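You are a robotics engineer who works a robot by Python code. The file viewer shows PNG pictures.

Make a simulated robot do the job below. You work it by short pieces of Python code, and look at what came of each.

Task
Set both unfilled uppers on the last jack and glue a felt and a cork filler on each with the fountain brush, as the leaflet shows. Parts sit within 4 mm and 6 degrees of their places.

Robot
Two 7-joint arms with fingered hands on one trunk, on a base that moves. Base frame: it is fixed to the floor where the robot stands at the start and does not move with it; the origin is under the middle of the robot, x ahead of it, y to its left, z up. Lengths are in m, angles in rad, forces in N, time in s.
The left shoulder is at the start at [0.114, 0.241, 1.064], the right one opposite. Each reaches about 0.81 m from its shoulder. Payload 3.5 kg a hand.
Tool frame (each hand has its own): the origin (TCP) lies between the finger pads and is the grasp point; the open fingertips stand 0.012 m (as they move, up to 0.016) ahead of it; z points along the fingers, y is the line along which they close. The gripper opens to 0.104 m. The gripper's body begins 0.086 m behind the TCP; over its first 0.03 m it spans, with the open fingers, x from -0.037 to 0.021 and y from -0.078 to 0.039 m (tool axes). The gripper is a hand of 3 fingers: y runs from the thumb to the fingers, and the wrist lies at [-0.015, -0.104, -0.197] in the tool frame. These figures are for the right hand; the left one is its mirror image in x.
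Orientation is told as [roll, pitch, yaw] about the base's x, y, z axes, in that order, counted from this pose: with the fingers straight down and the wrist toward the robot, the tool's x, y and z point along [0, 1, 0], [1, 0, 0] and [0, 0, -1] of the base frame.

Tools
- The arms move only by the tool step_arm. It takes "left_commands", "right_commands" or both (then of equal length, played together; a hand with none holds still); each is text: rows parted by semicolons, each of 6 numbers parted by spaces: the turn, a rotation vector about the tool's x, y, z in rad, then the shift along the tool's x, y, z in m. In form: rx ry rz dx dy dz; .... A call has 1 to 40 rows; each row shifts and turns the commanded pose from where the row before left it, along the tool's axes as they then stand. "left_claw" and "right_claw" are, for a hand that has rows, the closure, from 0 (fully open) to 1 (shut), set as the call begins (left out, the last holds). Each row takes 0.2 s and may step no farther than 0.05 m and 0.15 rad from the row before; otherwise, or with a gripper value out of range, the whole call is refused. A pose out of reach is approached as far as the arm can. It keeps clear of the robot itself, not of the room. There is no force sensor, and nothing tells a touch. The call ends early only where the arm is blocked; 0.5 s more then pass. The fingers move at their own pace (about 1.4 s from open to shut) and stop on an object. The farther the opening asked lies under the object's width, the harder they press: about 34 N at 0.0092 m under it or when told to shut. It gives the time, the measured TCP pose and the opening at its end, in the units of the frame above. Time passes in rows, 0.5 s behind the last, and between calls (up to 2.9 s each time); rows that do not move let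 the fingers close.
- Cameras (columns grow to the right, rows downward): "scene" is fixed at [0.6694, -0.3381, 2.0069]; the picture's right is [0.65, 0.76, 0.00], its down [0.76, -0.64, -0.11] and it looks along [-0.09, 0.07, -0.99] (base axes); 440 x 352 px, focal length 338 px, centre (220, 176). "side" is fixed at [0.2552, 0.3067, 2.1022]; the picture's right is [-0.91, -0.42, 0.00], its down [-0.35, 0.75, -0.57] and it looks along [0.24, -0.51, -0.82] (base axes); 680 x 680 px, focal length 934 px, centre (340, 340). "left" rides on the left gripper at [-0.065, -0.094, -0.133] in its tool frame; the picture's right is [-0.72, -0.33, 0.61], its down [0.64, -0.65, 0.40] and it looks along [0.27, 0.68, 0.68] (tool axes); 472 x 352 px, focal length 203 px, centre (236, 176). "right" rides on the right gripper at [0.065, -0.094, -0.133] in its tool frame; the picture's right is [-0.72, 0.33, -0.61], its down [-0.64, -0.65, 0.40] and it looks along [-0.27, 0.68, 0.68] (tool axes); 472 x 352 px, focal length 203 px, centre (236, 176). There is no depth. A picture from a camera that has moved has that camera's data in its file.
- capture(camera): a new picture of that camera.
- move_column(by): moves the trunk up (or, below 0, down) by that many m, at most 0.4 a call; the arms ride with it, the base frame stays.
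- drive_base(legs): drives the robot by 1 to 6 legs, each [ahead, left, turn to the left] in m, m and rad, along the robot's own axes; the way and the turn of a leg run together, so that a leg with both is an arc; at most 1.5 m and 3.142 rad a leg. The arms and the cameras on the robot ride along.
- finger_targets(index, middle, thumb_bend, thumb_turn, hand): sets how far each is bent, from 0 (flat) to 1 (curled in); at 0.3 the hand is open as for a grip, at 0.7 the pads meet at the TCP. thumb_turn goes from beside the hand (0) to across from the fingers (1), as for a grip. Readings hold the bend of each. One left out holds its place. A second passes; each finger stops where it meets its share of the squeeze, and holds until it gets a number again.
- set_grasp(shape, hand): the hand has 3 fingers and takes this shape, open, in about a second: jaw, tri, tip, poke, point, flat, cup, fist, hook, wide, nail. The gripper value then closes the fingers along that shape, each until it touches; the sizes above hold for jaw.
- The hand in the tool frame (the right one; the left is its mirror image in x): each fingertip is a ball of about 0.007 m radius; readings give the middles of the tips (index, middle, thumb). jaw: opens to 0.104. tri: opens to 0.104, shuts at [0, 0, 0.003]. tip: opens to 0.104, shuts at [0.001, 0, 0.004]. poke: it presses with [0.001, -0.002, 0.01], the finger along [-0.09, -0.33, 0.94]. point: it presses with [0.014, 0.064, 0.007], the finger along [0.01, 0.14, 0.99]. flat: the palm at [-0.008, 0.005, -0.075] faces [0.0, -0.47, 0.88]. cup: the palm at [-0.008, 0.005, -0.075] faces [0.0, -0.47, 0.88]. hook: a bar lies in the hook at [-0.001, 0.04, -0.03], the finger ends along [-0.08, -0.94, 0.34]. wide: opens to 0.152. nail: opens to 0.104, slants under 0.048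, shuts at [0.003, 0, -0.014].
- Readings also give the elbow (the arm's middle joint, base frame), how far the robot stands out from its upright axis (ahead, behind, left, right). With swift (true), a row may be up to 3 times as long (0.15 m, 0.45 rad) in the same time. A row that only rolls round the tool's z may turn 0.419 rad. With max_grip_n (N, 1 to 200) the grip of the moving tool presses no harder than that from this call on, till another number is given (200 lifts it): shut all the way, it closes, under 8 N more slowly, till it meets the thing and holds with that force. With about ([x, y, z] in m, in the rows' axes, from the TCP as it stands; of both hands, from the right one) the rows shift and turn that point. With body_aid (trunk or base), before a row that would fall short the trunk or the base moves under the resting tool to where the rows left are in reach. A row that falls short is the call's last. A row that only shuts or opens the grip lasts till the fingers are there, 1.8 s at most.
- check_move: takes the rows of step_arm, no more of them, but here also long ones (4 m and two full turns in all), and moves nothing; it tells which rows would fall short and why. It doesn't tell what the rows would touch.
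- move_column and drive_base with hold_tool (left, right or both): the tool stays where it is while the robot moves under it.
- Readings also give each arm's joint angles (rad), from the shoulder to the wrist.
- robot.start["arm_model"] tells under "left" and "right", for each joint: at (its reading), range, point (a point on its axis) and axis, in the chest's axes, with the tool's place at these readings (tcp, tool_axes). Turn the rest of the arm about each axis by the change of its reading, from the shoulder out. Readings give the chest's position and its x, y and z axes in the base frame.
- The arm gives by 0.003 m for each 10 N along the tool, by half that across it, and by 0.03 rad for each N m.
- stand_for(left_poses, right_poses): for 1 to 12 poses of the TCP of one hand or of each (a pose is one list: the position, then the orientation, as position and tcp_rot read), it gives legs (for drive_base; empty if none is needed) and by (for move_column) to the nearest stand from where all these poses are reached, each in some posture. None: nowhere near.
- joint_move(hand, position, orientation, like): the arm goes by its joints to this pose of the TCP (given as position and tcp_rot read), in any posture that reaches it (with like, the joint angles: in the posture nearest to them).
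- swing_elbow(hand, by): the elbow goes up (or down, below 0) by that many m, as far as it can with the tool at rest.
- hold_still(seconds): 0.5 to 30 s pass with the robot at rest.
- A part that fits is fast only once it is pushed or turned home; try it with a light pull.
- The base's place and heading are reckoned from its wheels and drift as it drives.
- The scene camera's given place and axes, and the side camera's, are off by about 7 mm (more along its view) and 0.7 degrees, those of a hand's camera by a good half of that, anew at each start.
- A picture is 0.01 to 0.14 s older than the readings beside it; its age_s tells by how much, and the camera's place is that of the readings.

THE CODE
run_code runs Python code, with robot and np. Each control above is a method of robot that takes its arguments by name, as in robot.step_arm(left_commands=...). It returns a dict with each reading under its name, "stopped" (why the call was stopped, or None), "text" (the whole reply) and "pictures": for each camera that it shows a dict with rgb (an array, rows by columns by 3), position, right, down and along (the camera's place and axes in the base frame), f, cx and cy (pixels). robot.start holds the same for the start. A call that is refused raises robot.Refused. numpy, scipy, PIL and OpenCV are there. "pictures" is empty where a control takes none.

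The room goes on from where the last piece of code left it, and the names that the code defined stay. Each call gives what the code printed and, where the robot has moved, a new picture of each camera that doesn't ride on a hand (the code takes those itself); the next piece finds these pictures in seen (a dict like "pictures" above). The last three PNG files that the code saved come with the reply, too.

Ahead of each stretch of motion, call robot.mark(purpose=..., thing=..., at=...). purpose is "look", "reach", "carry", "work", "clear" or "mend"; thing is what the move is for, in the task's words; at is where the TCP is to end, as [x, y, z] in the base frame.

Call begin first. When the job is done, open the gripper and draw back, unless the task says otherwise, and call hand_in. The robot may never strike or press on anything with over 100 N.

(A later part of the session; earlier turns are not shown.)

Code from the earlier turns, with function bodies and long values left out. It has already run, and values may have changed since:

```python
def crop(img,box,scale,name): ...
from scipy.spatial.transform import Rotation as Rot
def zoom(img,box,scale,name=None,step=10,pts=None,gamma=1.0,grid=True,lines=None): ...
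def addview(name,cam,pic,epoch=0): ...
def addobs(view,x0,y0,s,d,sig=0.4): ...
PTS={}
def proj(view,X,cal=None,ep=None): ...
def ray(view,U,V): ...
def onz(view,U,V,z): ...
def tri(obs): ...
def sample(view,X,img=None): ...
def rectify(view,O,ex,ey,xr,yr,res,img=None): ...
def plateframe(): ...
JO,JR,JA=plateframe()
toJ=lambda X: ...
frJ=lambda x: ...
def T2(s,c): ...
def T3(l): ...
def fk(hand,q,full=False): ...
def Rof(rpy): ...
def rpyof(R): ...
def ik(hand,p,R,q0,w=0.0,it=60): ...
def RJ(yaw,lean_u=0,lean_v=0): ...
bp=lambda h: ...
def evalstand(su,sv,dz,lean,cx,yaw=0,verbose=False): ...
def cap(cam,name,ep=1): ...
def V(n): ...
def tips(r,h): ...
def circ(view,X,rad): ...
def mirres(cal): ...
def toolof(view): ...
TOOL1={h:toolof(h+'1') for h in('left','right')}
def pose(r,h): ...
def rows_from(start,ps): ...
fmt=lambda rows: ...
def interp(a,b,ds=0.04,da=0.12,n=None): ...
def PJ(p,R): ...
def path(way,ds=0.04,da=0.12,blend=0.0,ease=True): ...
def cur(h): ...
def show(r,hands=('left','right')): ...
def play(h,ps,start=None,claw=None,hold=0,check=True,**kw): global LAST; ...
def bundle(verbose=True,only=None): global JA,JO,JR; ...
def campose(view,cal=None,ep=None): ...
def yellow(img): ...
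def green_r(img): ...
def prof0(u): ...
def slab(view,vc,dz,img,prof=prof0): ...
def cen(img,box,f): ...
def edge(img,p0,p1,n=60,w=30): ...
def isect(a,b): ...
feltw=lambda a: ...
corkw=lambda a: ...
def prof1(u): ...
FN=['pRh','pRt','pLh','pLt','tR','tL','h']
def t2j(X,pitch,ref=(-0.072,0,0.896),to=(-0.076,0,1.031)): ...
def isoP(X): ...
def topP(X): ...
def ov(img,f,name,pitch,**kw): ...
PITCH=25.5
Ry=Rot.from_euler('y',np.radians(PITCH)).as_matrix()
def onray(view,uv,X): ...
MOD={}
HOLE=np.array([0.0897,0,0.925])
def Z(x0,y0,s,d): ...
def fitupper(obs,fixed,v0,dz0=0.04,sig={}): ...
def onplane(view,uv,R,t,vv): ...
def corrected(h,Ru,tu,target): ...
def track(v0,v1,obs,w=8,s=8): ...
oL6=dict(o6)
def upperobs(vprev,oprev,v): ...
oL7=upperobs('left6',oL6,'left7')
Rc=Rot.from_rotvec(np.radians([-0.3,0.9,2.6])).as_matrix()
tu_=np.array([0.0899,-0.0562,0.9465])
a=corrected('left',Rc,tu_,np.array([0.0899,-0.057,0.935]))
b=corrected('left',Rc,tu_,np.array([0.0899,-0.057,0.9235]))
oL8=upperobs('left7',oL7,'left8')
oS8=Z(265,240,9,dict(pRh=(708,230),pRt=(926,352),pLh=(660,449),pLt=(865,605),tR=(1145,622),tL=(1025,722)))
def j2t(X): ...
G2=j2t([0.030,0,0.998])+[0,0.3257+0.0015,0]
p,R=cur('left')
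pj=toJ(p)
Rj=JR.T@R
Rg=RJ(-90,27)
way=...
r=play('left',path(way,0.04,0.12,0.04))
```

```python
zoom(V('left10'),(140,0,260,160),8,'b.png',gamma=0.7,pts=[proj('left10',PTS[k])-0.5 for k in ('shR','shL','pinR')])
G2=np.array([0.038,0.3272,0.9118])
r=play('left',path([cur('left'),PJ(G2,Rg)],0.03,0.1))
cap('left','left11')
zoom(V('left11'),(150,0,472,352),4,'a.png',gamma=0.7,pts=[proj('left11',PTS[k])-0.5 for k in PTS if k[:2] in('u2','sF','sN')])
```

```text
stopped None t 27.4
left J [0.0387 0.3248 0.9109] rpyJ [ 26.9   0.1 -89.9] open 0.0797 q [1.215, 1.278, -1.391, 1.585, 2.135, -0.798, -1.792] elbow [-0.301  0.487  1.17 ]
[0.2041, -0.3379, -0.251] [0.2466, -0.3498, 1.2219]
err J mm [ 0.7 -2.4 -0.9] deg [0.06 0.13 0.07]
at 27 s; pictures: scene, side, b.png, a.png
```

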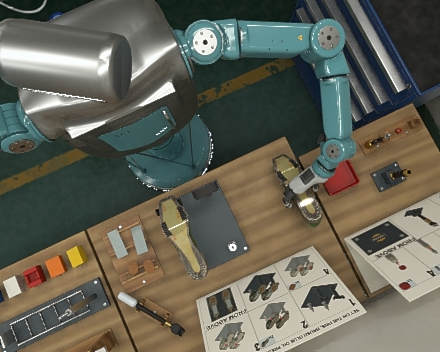

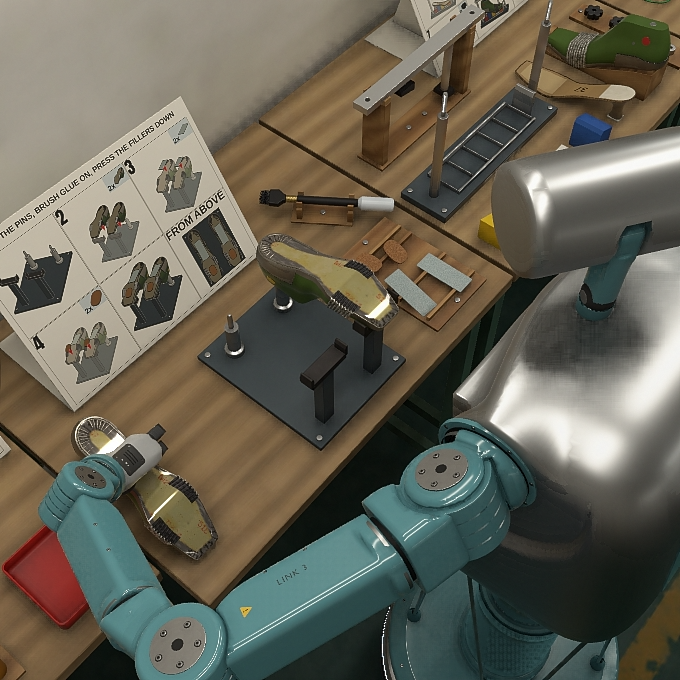

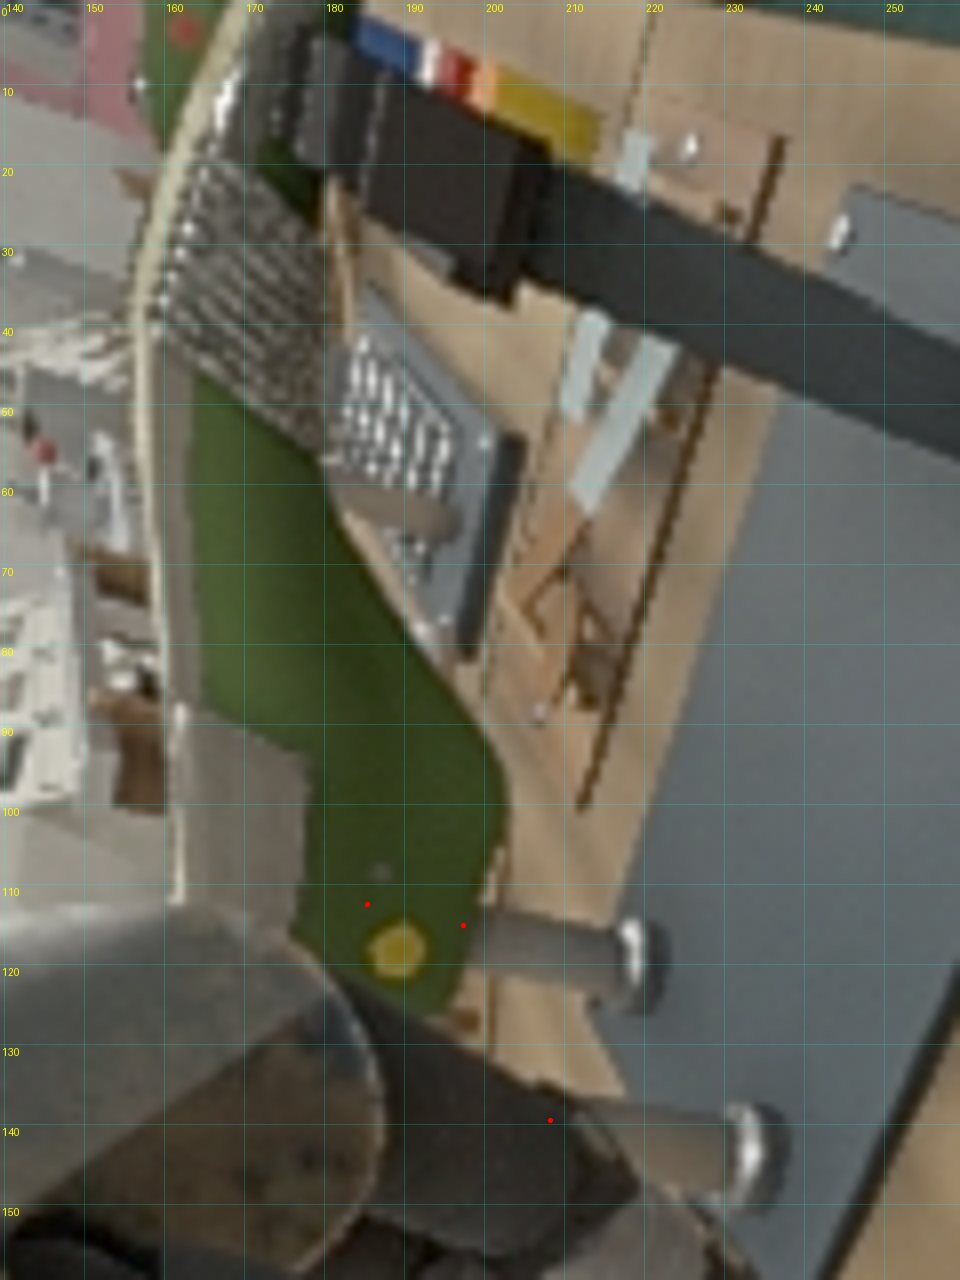

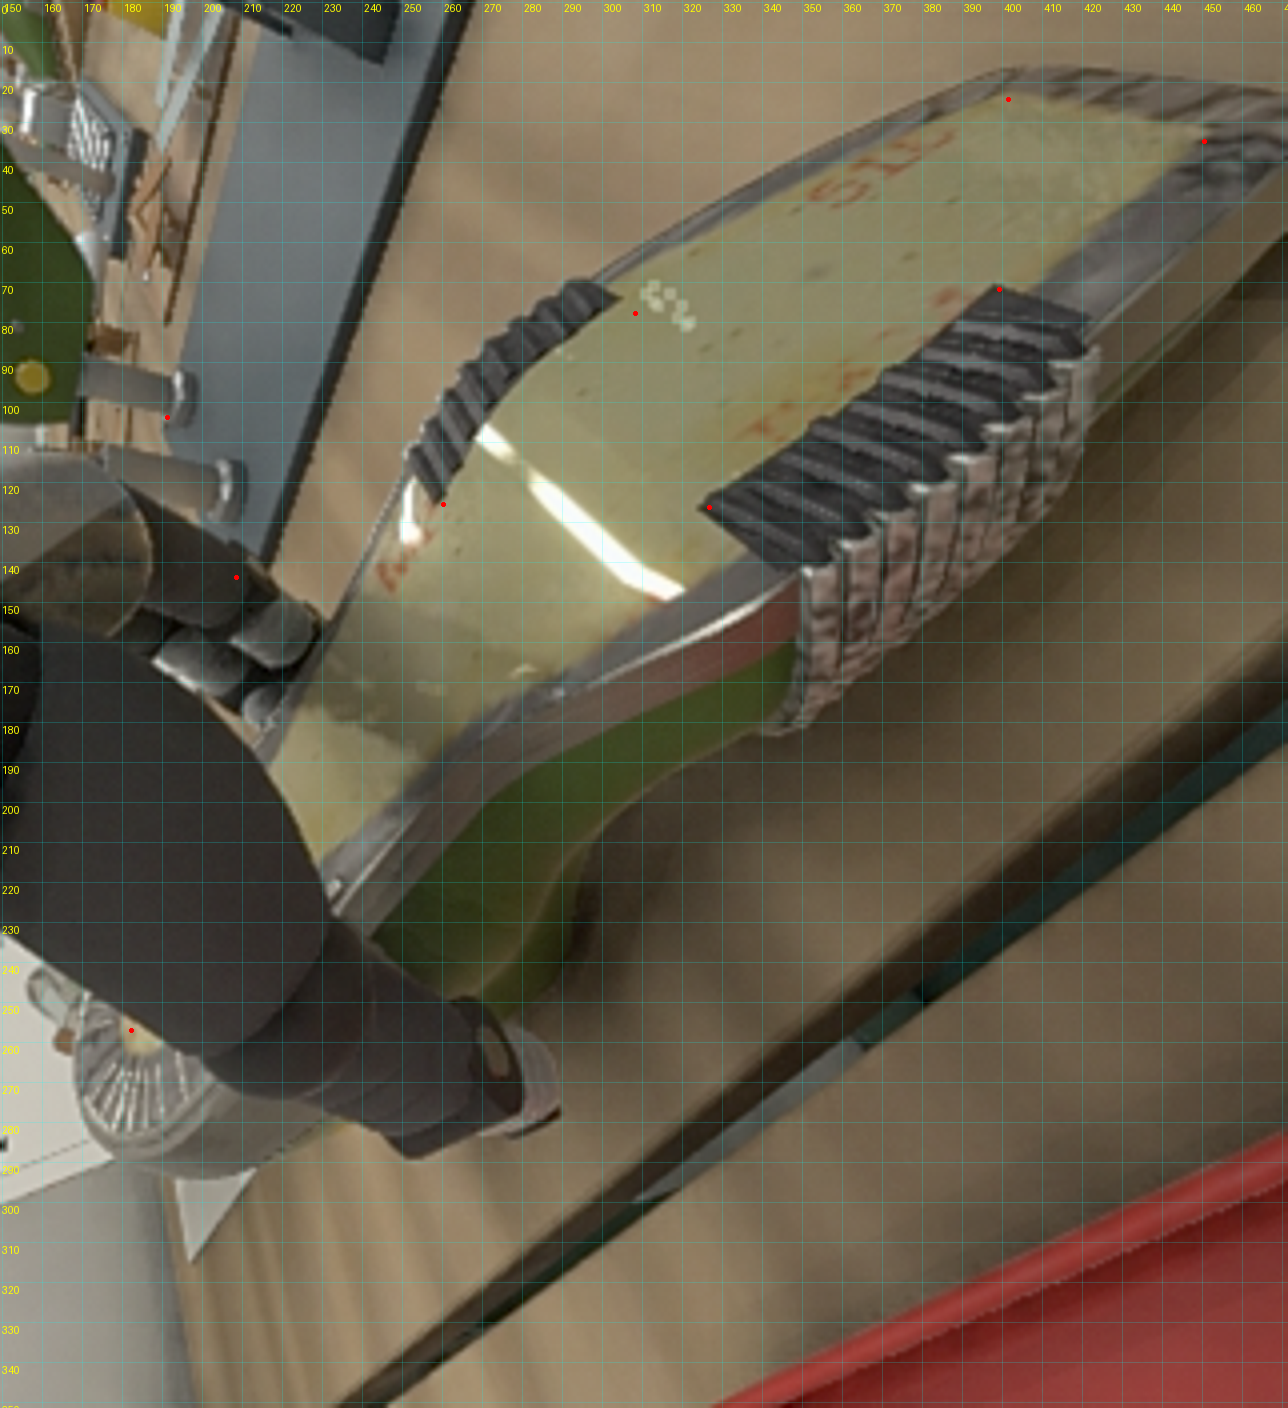

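```python
r=play('left',[],claw=1.0,hold=1,check=False); print(r['left_fingertips'])
cap('left','left12')
CMD={'left':PJ([0.0383,0.3260,0.9113],Rg),'right':TOOL1['right']}
def go(h,ps,gain=0.3,**kw):
    "rows from the tracked commanded pose; the reading only nudges that estimate"
    r=play(h,ps,start=CMD[h],**kw)
    if ps:
        p,R=cur(h); t=ps[-1]
        CMD[h]=(t[0]+gain*(p-t[0]),Rot.from_rotvec(gain*Rot.from_matrix(R@t[1].T).as_rotvec()).as_matrix()@t[1])
    return r
pj=toJ(CMD['left'][0]); Rj=Rg
Fp=t2j(pj-[0,0.3257,0],PITCH)+[0,0,0.0025]; FR=Ry@Rj; print(Fp)
robot.mark(purpose='carry',thing='the second unfilled upper to the left pin of the last jack',at=list(frJ(Fp+[0,0.059,0])))
way=[CMD['left'],PJ(pj+[0,0,0.035],Rj),PJ(Fp+[0,0.24,0.06],FR),PJ(Fp+[0,0.085,0.055],FR),PJ(Fp+[0,0.059,0.04],FR)]
r=go('left',path(way,0.026,0.08,0.04),hold=1)
cap('left','left13'); cap('side','side13')
zoom(V('left13'),(150,0,472,352),4,'a.png',gamma=0.7,pts=[proj('left11',PTS[k])-0.5 for k in PTS if k[:2] in('u2',)]+[proj('left13',PTS[k])-0.5 for k in ('shL','shR')])
zoom(V('side13'),(210,265,360,370),9,'b.png',gamma=0.7)
```

```text
stopped None t 28.9
left J [0.0388 0.3246 0.9108] rpyJ [ 26.9  -0.1 -89.8] open 0.0536 q [1.215, 1.278, -1.391, 1.587, 2.131, -0.796, -1.789] elbow [-0.301  0.487  1.17 ]
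[0.2041, -0.3379, -0.251] [0.2465, -0.3499, 1.2219]
[[-0.0069, 0.0361, 0.0036], [0.0106, 0.0356, 0.0044], [-0.0005, -0.0318, 0.0037]]
[3.01419766e-02 3.00000000e-04 9.99824181e-01]
stopped None t 32.4
left J [0.0323 0.0584 1.0423] rpyJ [  1.4   0.2 -90.1] open 0.0453 q [1.689, 0.66, -1.496, 1.59, 1.965, -1.129, -0.73] elbow [-0.147  0.366  1.22 ]
[0.2041, -0.3378, -0.251] [0.2475, -0.3488, 1.2175]
err J mm [ 2.1 -0.9  2.5] deg [ 0.17  0.12 -0.1 ]
at 32 s; pictures: scene, side, a.png, b.png
```

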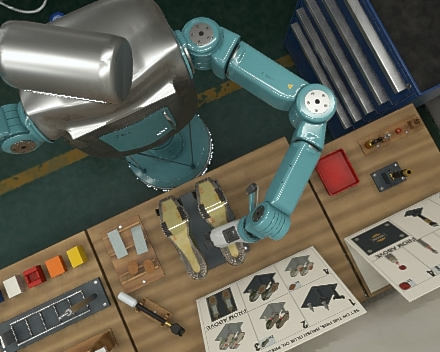

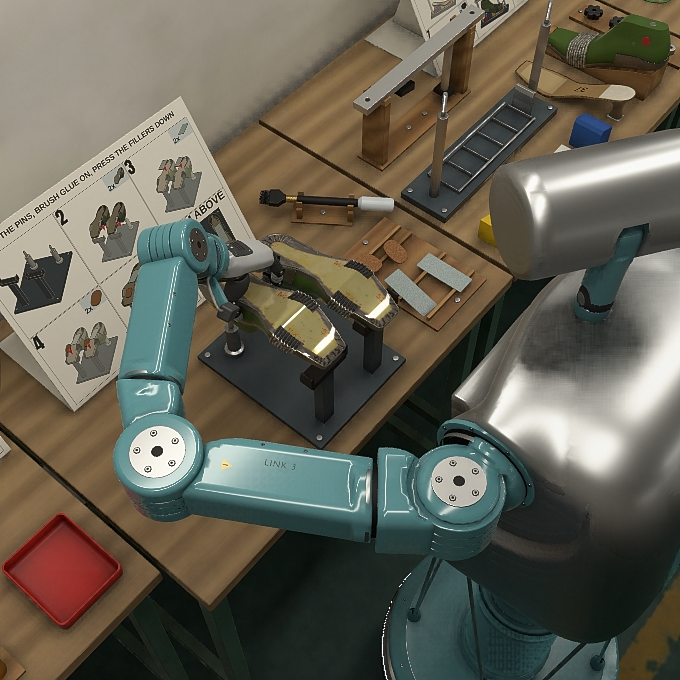

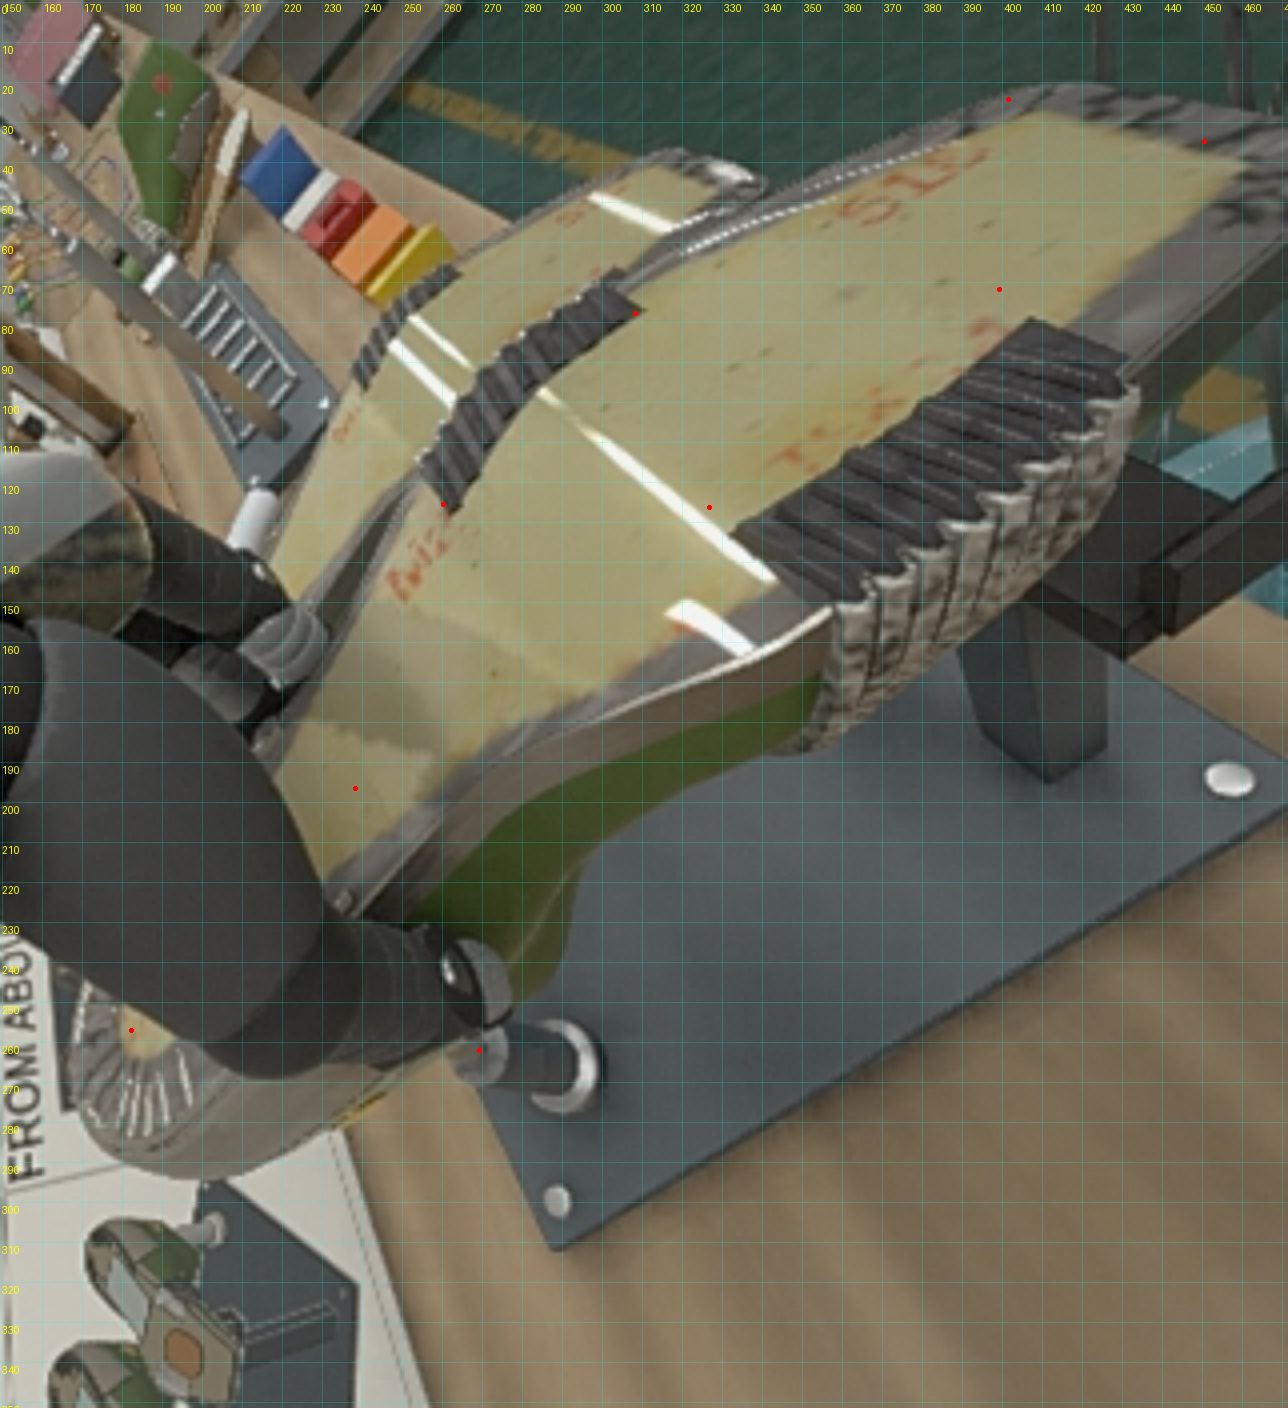

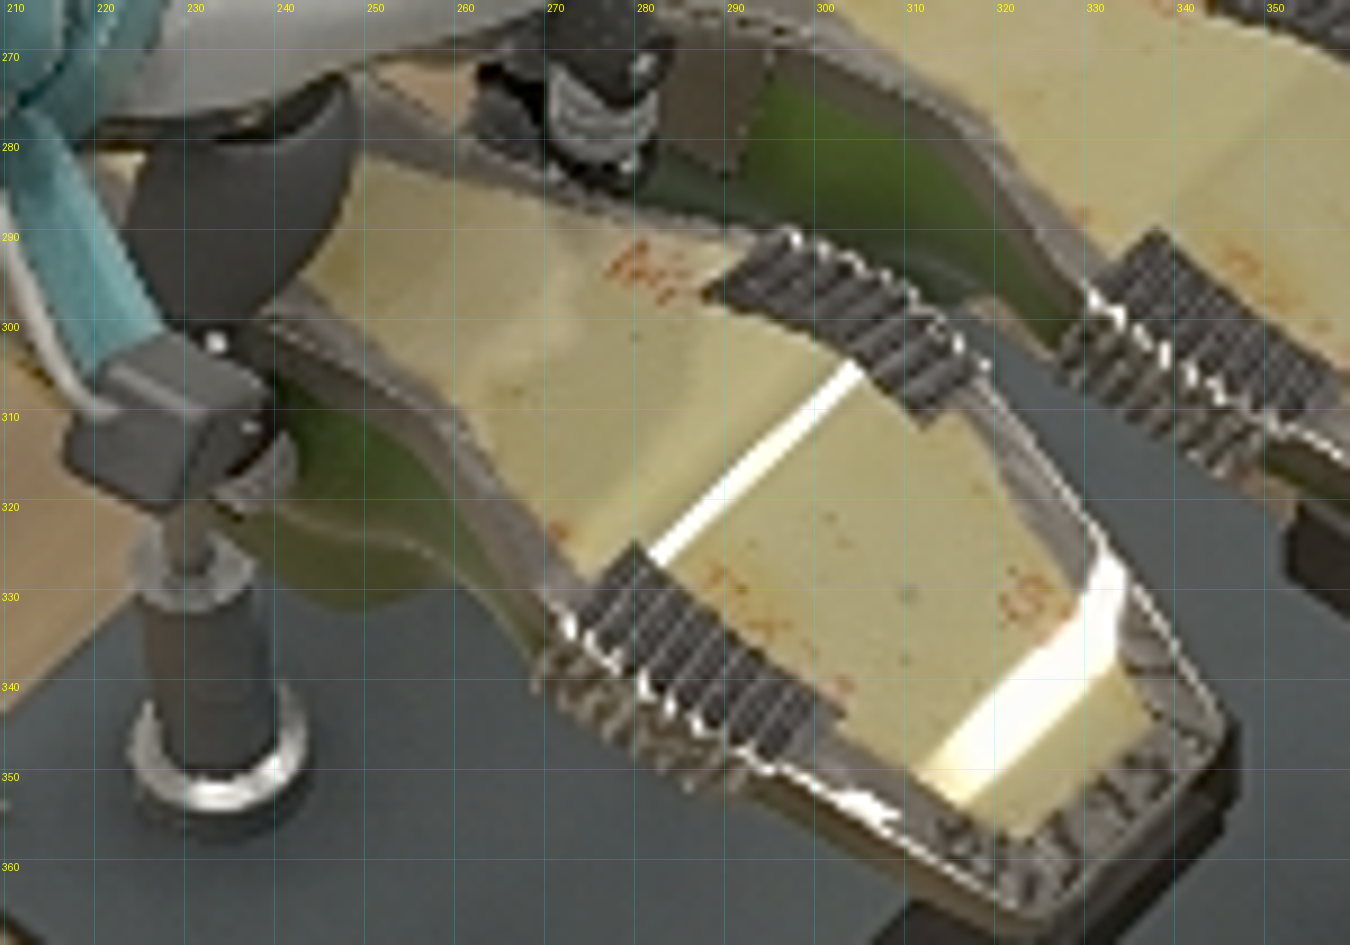

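```python
oL13=Z(150,0,4,dict(pRh=(454,516),pRt=(646,310),pLh=(730,527),pLt=(1032,316),tR=(1040,112),tL=(1250,162),h=(128,1053)))
oS13=Z(210,265,9,dict(pRh=(699,295),pRt=(923,428),pLh=(636,539),pLt=(848,712),tR=(1162,718),tL=(1022,840)))
f=Z(150,0,4,dict(sNL=(1229,778),sFL=(556,1201),shL=(481,1056)))
fx={'left13':[(PTS[k],f[k]) for k in f]}
fitupper({'left13':oL13},fx,0.059)
Ru,tu=fitupper({'left13':oL13,'side13':oS13},fx,0.059)
print(toJ(PTS['pinL']),toJ(PTS['shL']),{k:np.round(proj('left13',PTS[k])-f[k],1) for k in f})
zoom(V('left13'),(160,225,310,315),9,'a.png',gamma=0.8,pts=[proj('left13',frJ(Ru@(MOD['h'][0]-HOLE)+tu))-0.5]+[proj('left13',PTS[k])-0.5 for k in f])
zoom(V('left13'),(240,10,472,200),5.5,'b.png',gamma=0.8,pts=[proj('left13',frJ(Ru@(MOD[k][0]-HOLE)+tu))-0.5 for k in FN])
```

```text
hole [0.0929 0.0581 0.9702] rot deg [-0.64 -1.09 -0.92] sd [0.5 0.9 0.9] [0.41 0.21 0.18] noise [ 0.1 -0.3 -1. ] rms 1.05
hole [0.0933 0.0585 0.9704] rot deg [-0.95 -1.09 -0.82] sd [0.4 0.9 0.9] [0.38 0.2  0.16] noise [ 0.5  0.3 -1.2] rms 1.03
[0.08945779 0.05871605 0.95525002] [0.08940567 0.05918874 0.92500164] {'sNL': array([0.1, 0.6]), 'sFL': array([0.5, 0.2]), 'shL': array([-0.5, -1.4])}
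at 32 s; pictures: a.png, b.png
```

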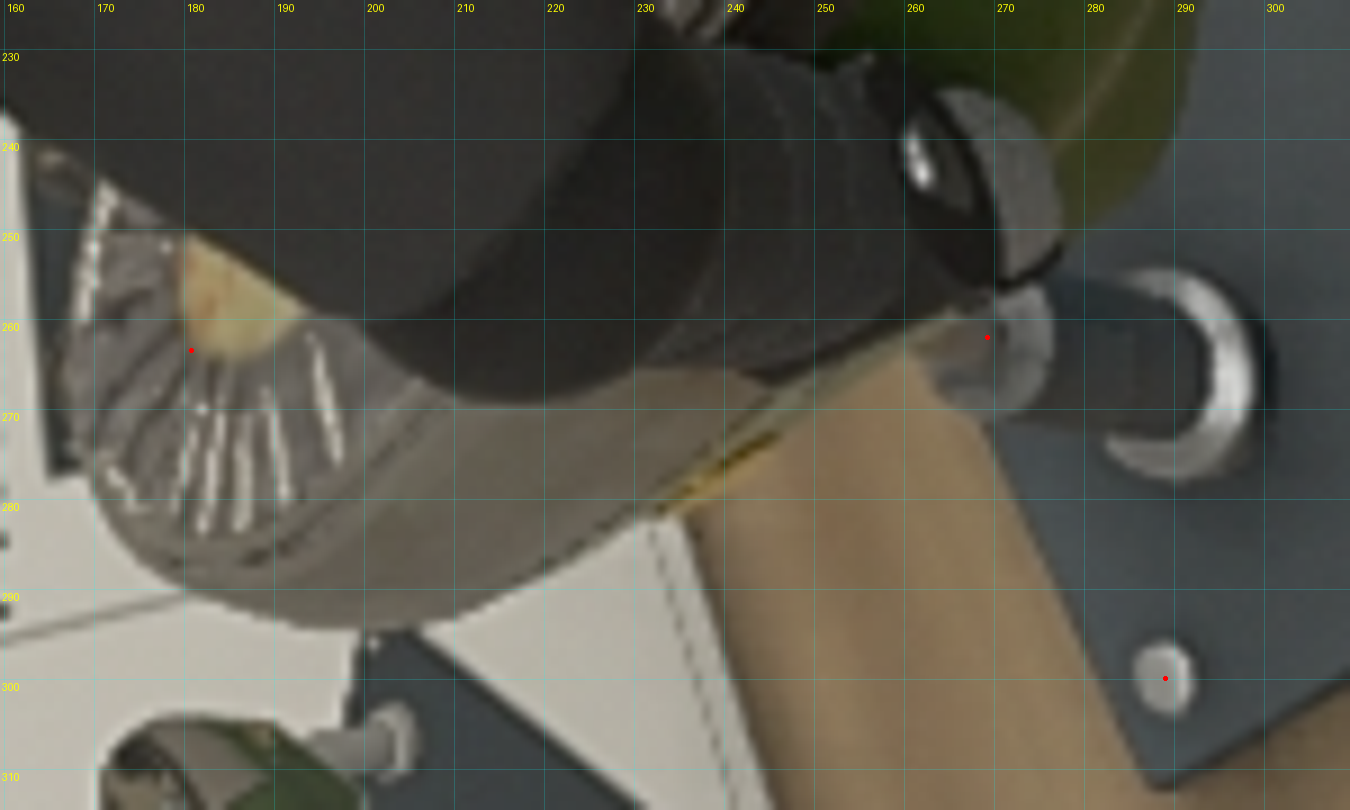

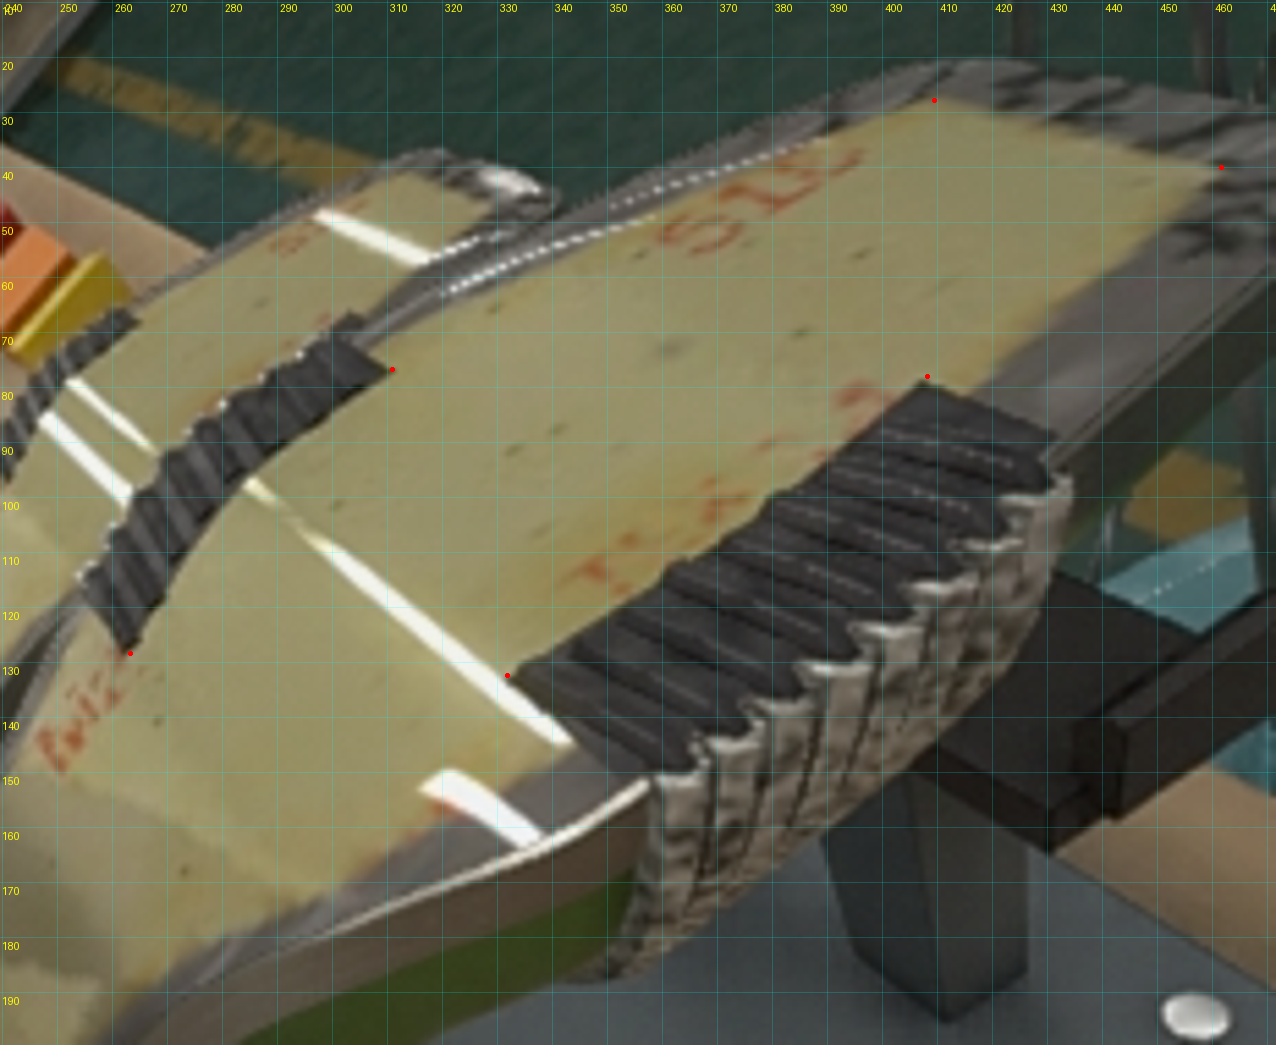

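```python
Rc=Rot.from_rotvec(np.radians([-0.8,-1.3,-0.85])).as_matrix()
tu_=np.array([0.0932,0.0584,0.9703])
a=corrected('left',Rc,tu_,np.array([0.0896,0.0594,0.963])); b=corrected('left',Rc,tu_,np.array([0.0896,0.0594,0.948])); c=corrected('left',Rc,tu_,np.array([0.0896,0.0594,0.9255]))
r=play('left',interp(cur('left'),a,n=3)+interp(a,b,n=5))
cap('left','left14')
oL14=upperobs('left13',oL13,'left14')
Ru,tu=fitupper({'left14':{k:v for k,v in oL14.items() if k not in('tR','tL')}},{},0.059)
ang=np.degrees(Rot.from_matrix(Ru).as_rotvec())
if tu[2]<0.9515 and abs(ang[1])<1.5:
    r=play('left',interp(b,c,n=5),start=b,hold=1)
    cap('left','left15'); cap('side','side15')
    oL15=upperobs('left14',oL14,'left15')
    Ru,tu=fitupper({'left15':{k:v for k,v in oL15.items() if k not in('tR','tL')}},{},0.059)
    zoom(V('left15'),(150,0,472,352),4,'a.png',gamma=0.7,pts=[oL15[k]-0.5 for k in oL15])
    zoom(V('side15'),(210,280,360,385),9,'b.png',gamma=0.7)
else:
    zoom(V('left14'),(150,0,472,352),4,'a.png',gamma=0.7,pts=[oL14[k]-0.5 for k in oL14])
```

```text
stopped None t 34.3
left J [0.0307 0.0578 1.0192] rpyJ [ -0.1   0.9 -89.4] open 0.0454 q [1.653, 0.651, -1.511, 1.587, 1.941, -1.11, -0.714] elbow [-0.145  0.366  1.206]
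[0.2041, -0.3379, -0.251] [0.2477, -0.3489, 1.2175]
err J mm [ 0.3  0.3 -2.2] deg [-0.06  0.14 -0.09]
{'pRh': [-2.0, -0.8], 'pRt': [-4.0, -0.8], 'pLh': [-2.0, -4.0], 'pLt': [-6.0, -4.0], 'tR': [-8.2, -1.0], 'tL': [-9.6, -3.2], 'h': [0.8, 2.0]}
hole [0.0887 0.0616 0.9467] rot deg [-0.15  0.06  2.14] sd [1.4 1.6 1.5] [0.57 0.32 0.29] noise [0. 0. 0.] rms 0.69
stopped None t 35.6
left J [0.0299 0.0578 0.9992] rpyJ [  0.1   0.9 -89.4] open 0.0451 q [1.63, 0.649, -1.545, 1.585, 1.929, -1.065, -0.733] elbow [-0.145  0.365  1.201]
[0.2041, -0.3378, -0.251] [0.2472, -0.3486, 1.2178]
err J mm [-0.4  0.3  0.3] deg [-0.06  0.02 -0.09]
{'pRh': [0.4, 0.2], 'pRt': [0.8, 0.2], 'pLh': [0.0, 0.8], 'pLt': [1.2, 0.6], 'tR': [2.2, 0.0], 'tL': [2.4, 0.4], 'h': [-0.2, -0.4]}
hole [0.0875 0.0609 0.9267] rot deg [0.13 0.03 1.7 ] sd [1.4 1.6 1.5] [0.56 0.32 0.29] noise [0. 0. 0.] rms 0.61
at 36 s; pictures: scene, side, a.png, b.png
```

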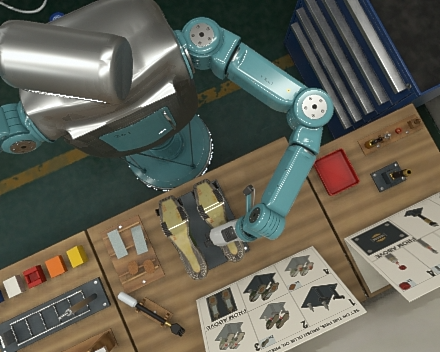

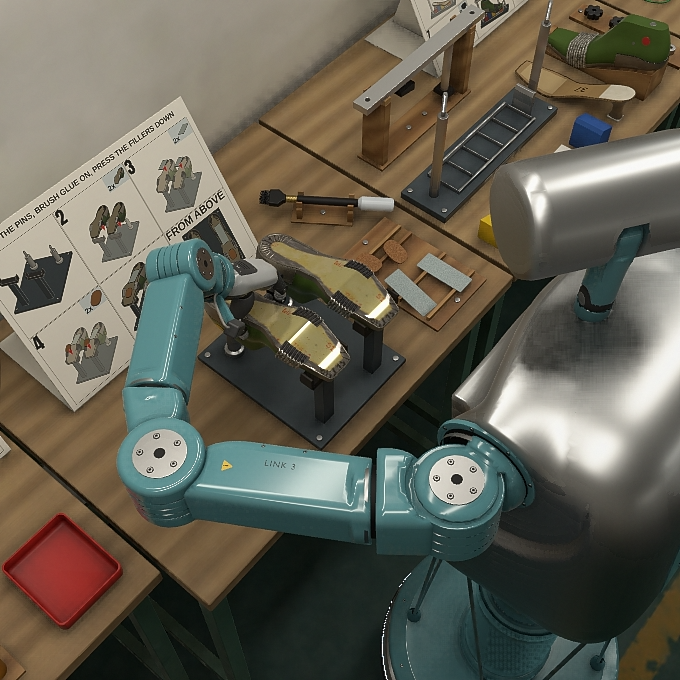

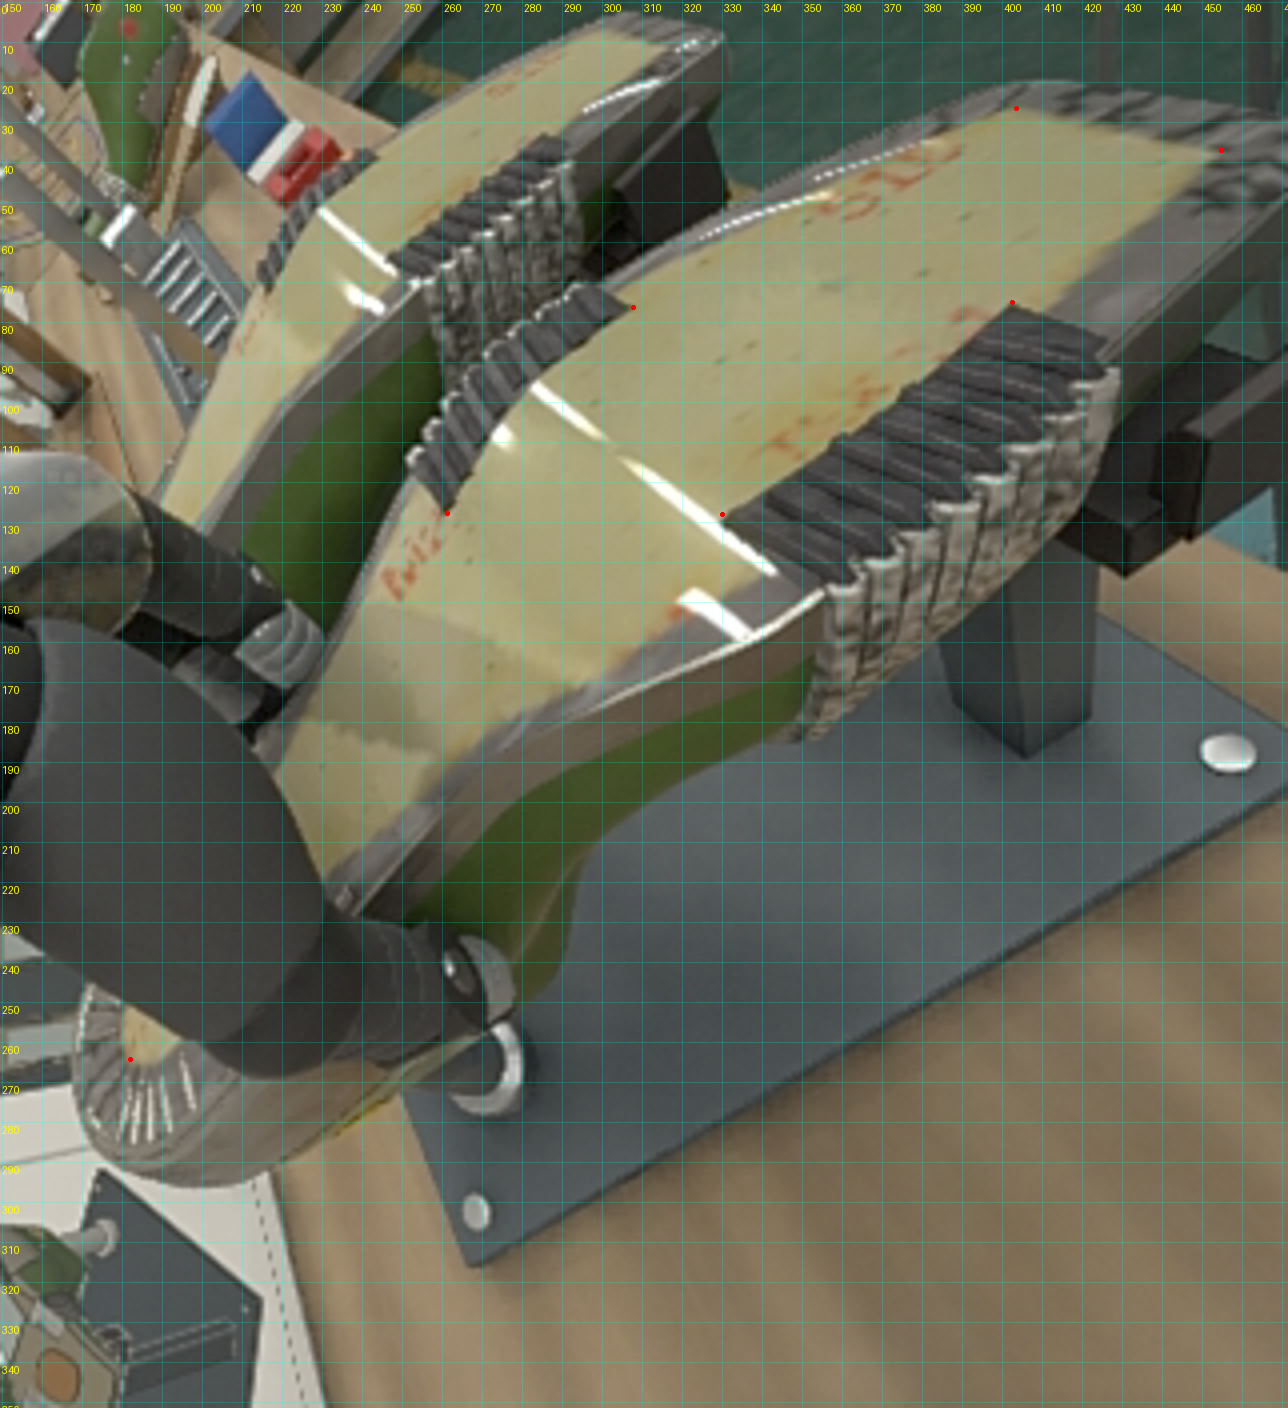

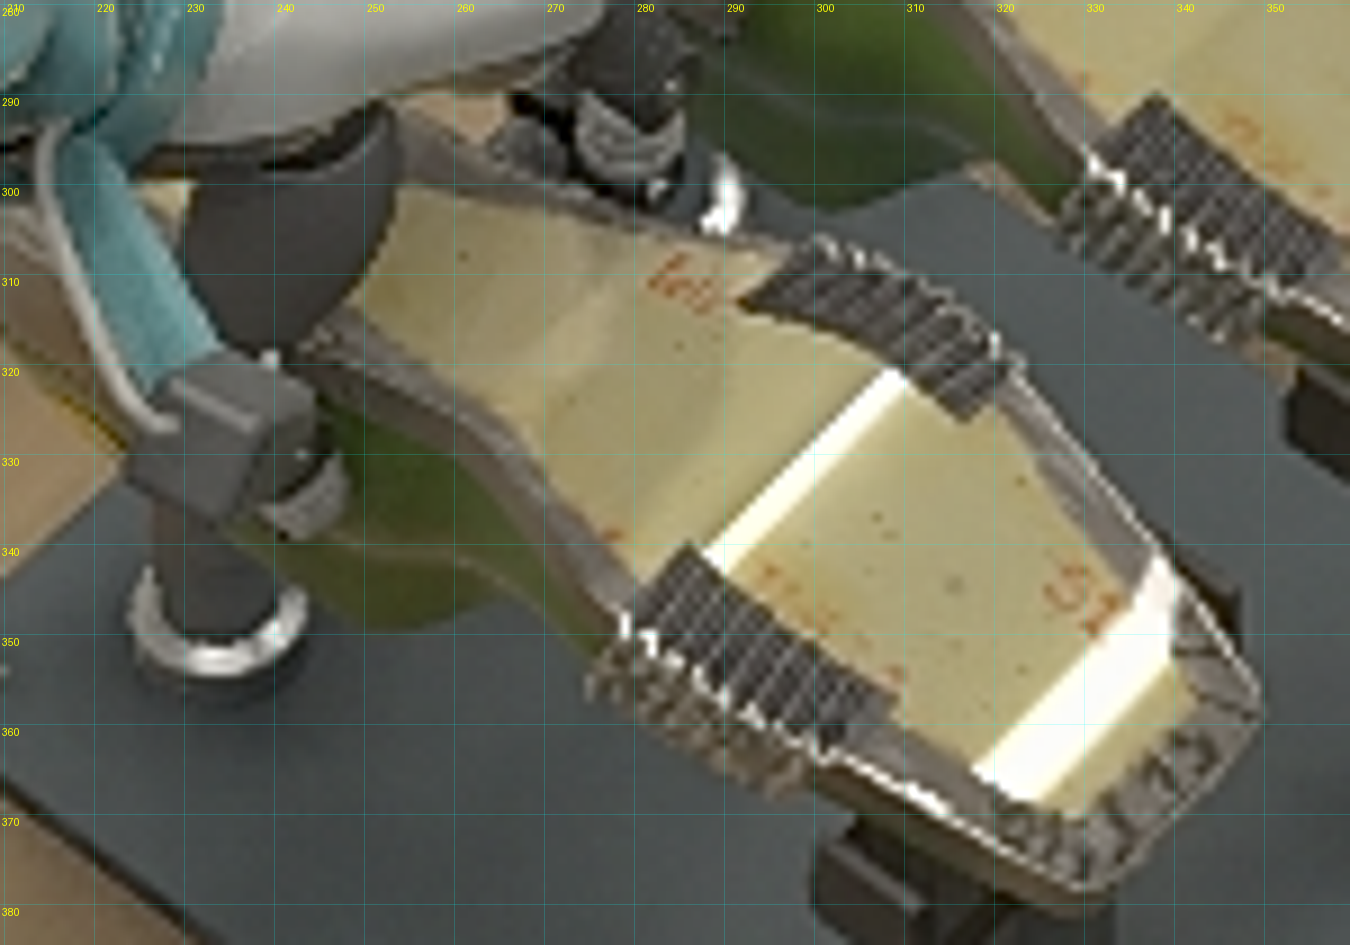

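```python
oS15=Z(210,280,9,dict(pRh=(736,308),pRt=(962,425),pLh=(689,541),pLt=(900,697),tR=(1198,703),tL=(1065,820)))
f=Z(150,0,4,dict(sNL=(1228,752),sFL=(476,1211)))
Ru,tu=fitupper({'left15':oL15,'side15':oS15},{'left15':[(PTS[k],f[k]) for k in f]},0.059)
print('toe',np.round(Ru@(np.array([-0.118,0,1.02])-HOLE)+tu,4))
yaw=Rot.from_matrix(Ru).as_rotvec()[2]
Rc=Rot.from_euler('z',yaw*1.1).as_matrix(); pin=np.array([0.0896,0.059,0.927])
t=corrected('left',Rc,pin,pin+[0,0,0.0007])
r=play('left',interp(cur('left'),t,n=3),hold=1)
cap('left','left16'); cap('side','side16')
oL16=upperobs('left15',oL15,'left16'); f16=track('left15','left16',f,w=8,s=10); oS16=track('side15','side16',oS15,w=5,s=8)
Ru,tu=fitupper({'left16':oL16,'side16':{k:oS16[k] for k in FN[:4]}},{'left16':[(PTS[k],f16[k]) for k in f]},0.059)
print('toe',np.round(Ru@(np.array([-0.118,0,1.02])-HOLE)+tu,4))
zoom(V('side16'),(210,280,360,385),9,'b.png',gamma=0.7,pts=[oS16[k]-0.5 for k in oS16])
```

```text
hole [0.0889 0.0608 0.9265] rot deg [0.32 0.35 1.35] sd [0.4 0.9 0.8] [0.38 0.2  0.17] noise [ 1.7 -0.1 -0.2] rms 0.73
toe [-0.1182  0.0554  1.0227]
stopped None t 36.5
left J [0.0304 0.0583 0.9997] rpyJ [  0.2   1.2 -90.4] open 0.045 q [1.63, 0.648, -1.541, 1.58, 1.934, -1.079, -0.756] elbow [-0.143  0.363  1.203]
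[0.2041, -0.3379, -0.251] [0.2472, -0.3489, 1.2176]
err J mm [ 0.5 -1.  -0.2] deg [ 0.28 -0.17  0.45]
{'pRh': [-0.4, 0.0], 'pRt': [-0.4, 0.0], 'pLh': [-0.6, 0.2], 'pLt': [-0.6, 0.0], 'tR': [-0.6, -0.2], 'tL': [-0.4, -0.2], 'h': [0.0, 0.0]}
hole [0.089  0.061  0.9266] rot deg [0.47 0.23 0.32] sd [0.4 0.9 0.8] [0.39 0.2  0.17] noise [ 0.9 -0.8  0.1] rms 0.75
toe [-0.1183  0.059   1.0224]
at 37 s; pictures: scene, side, b.png
```

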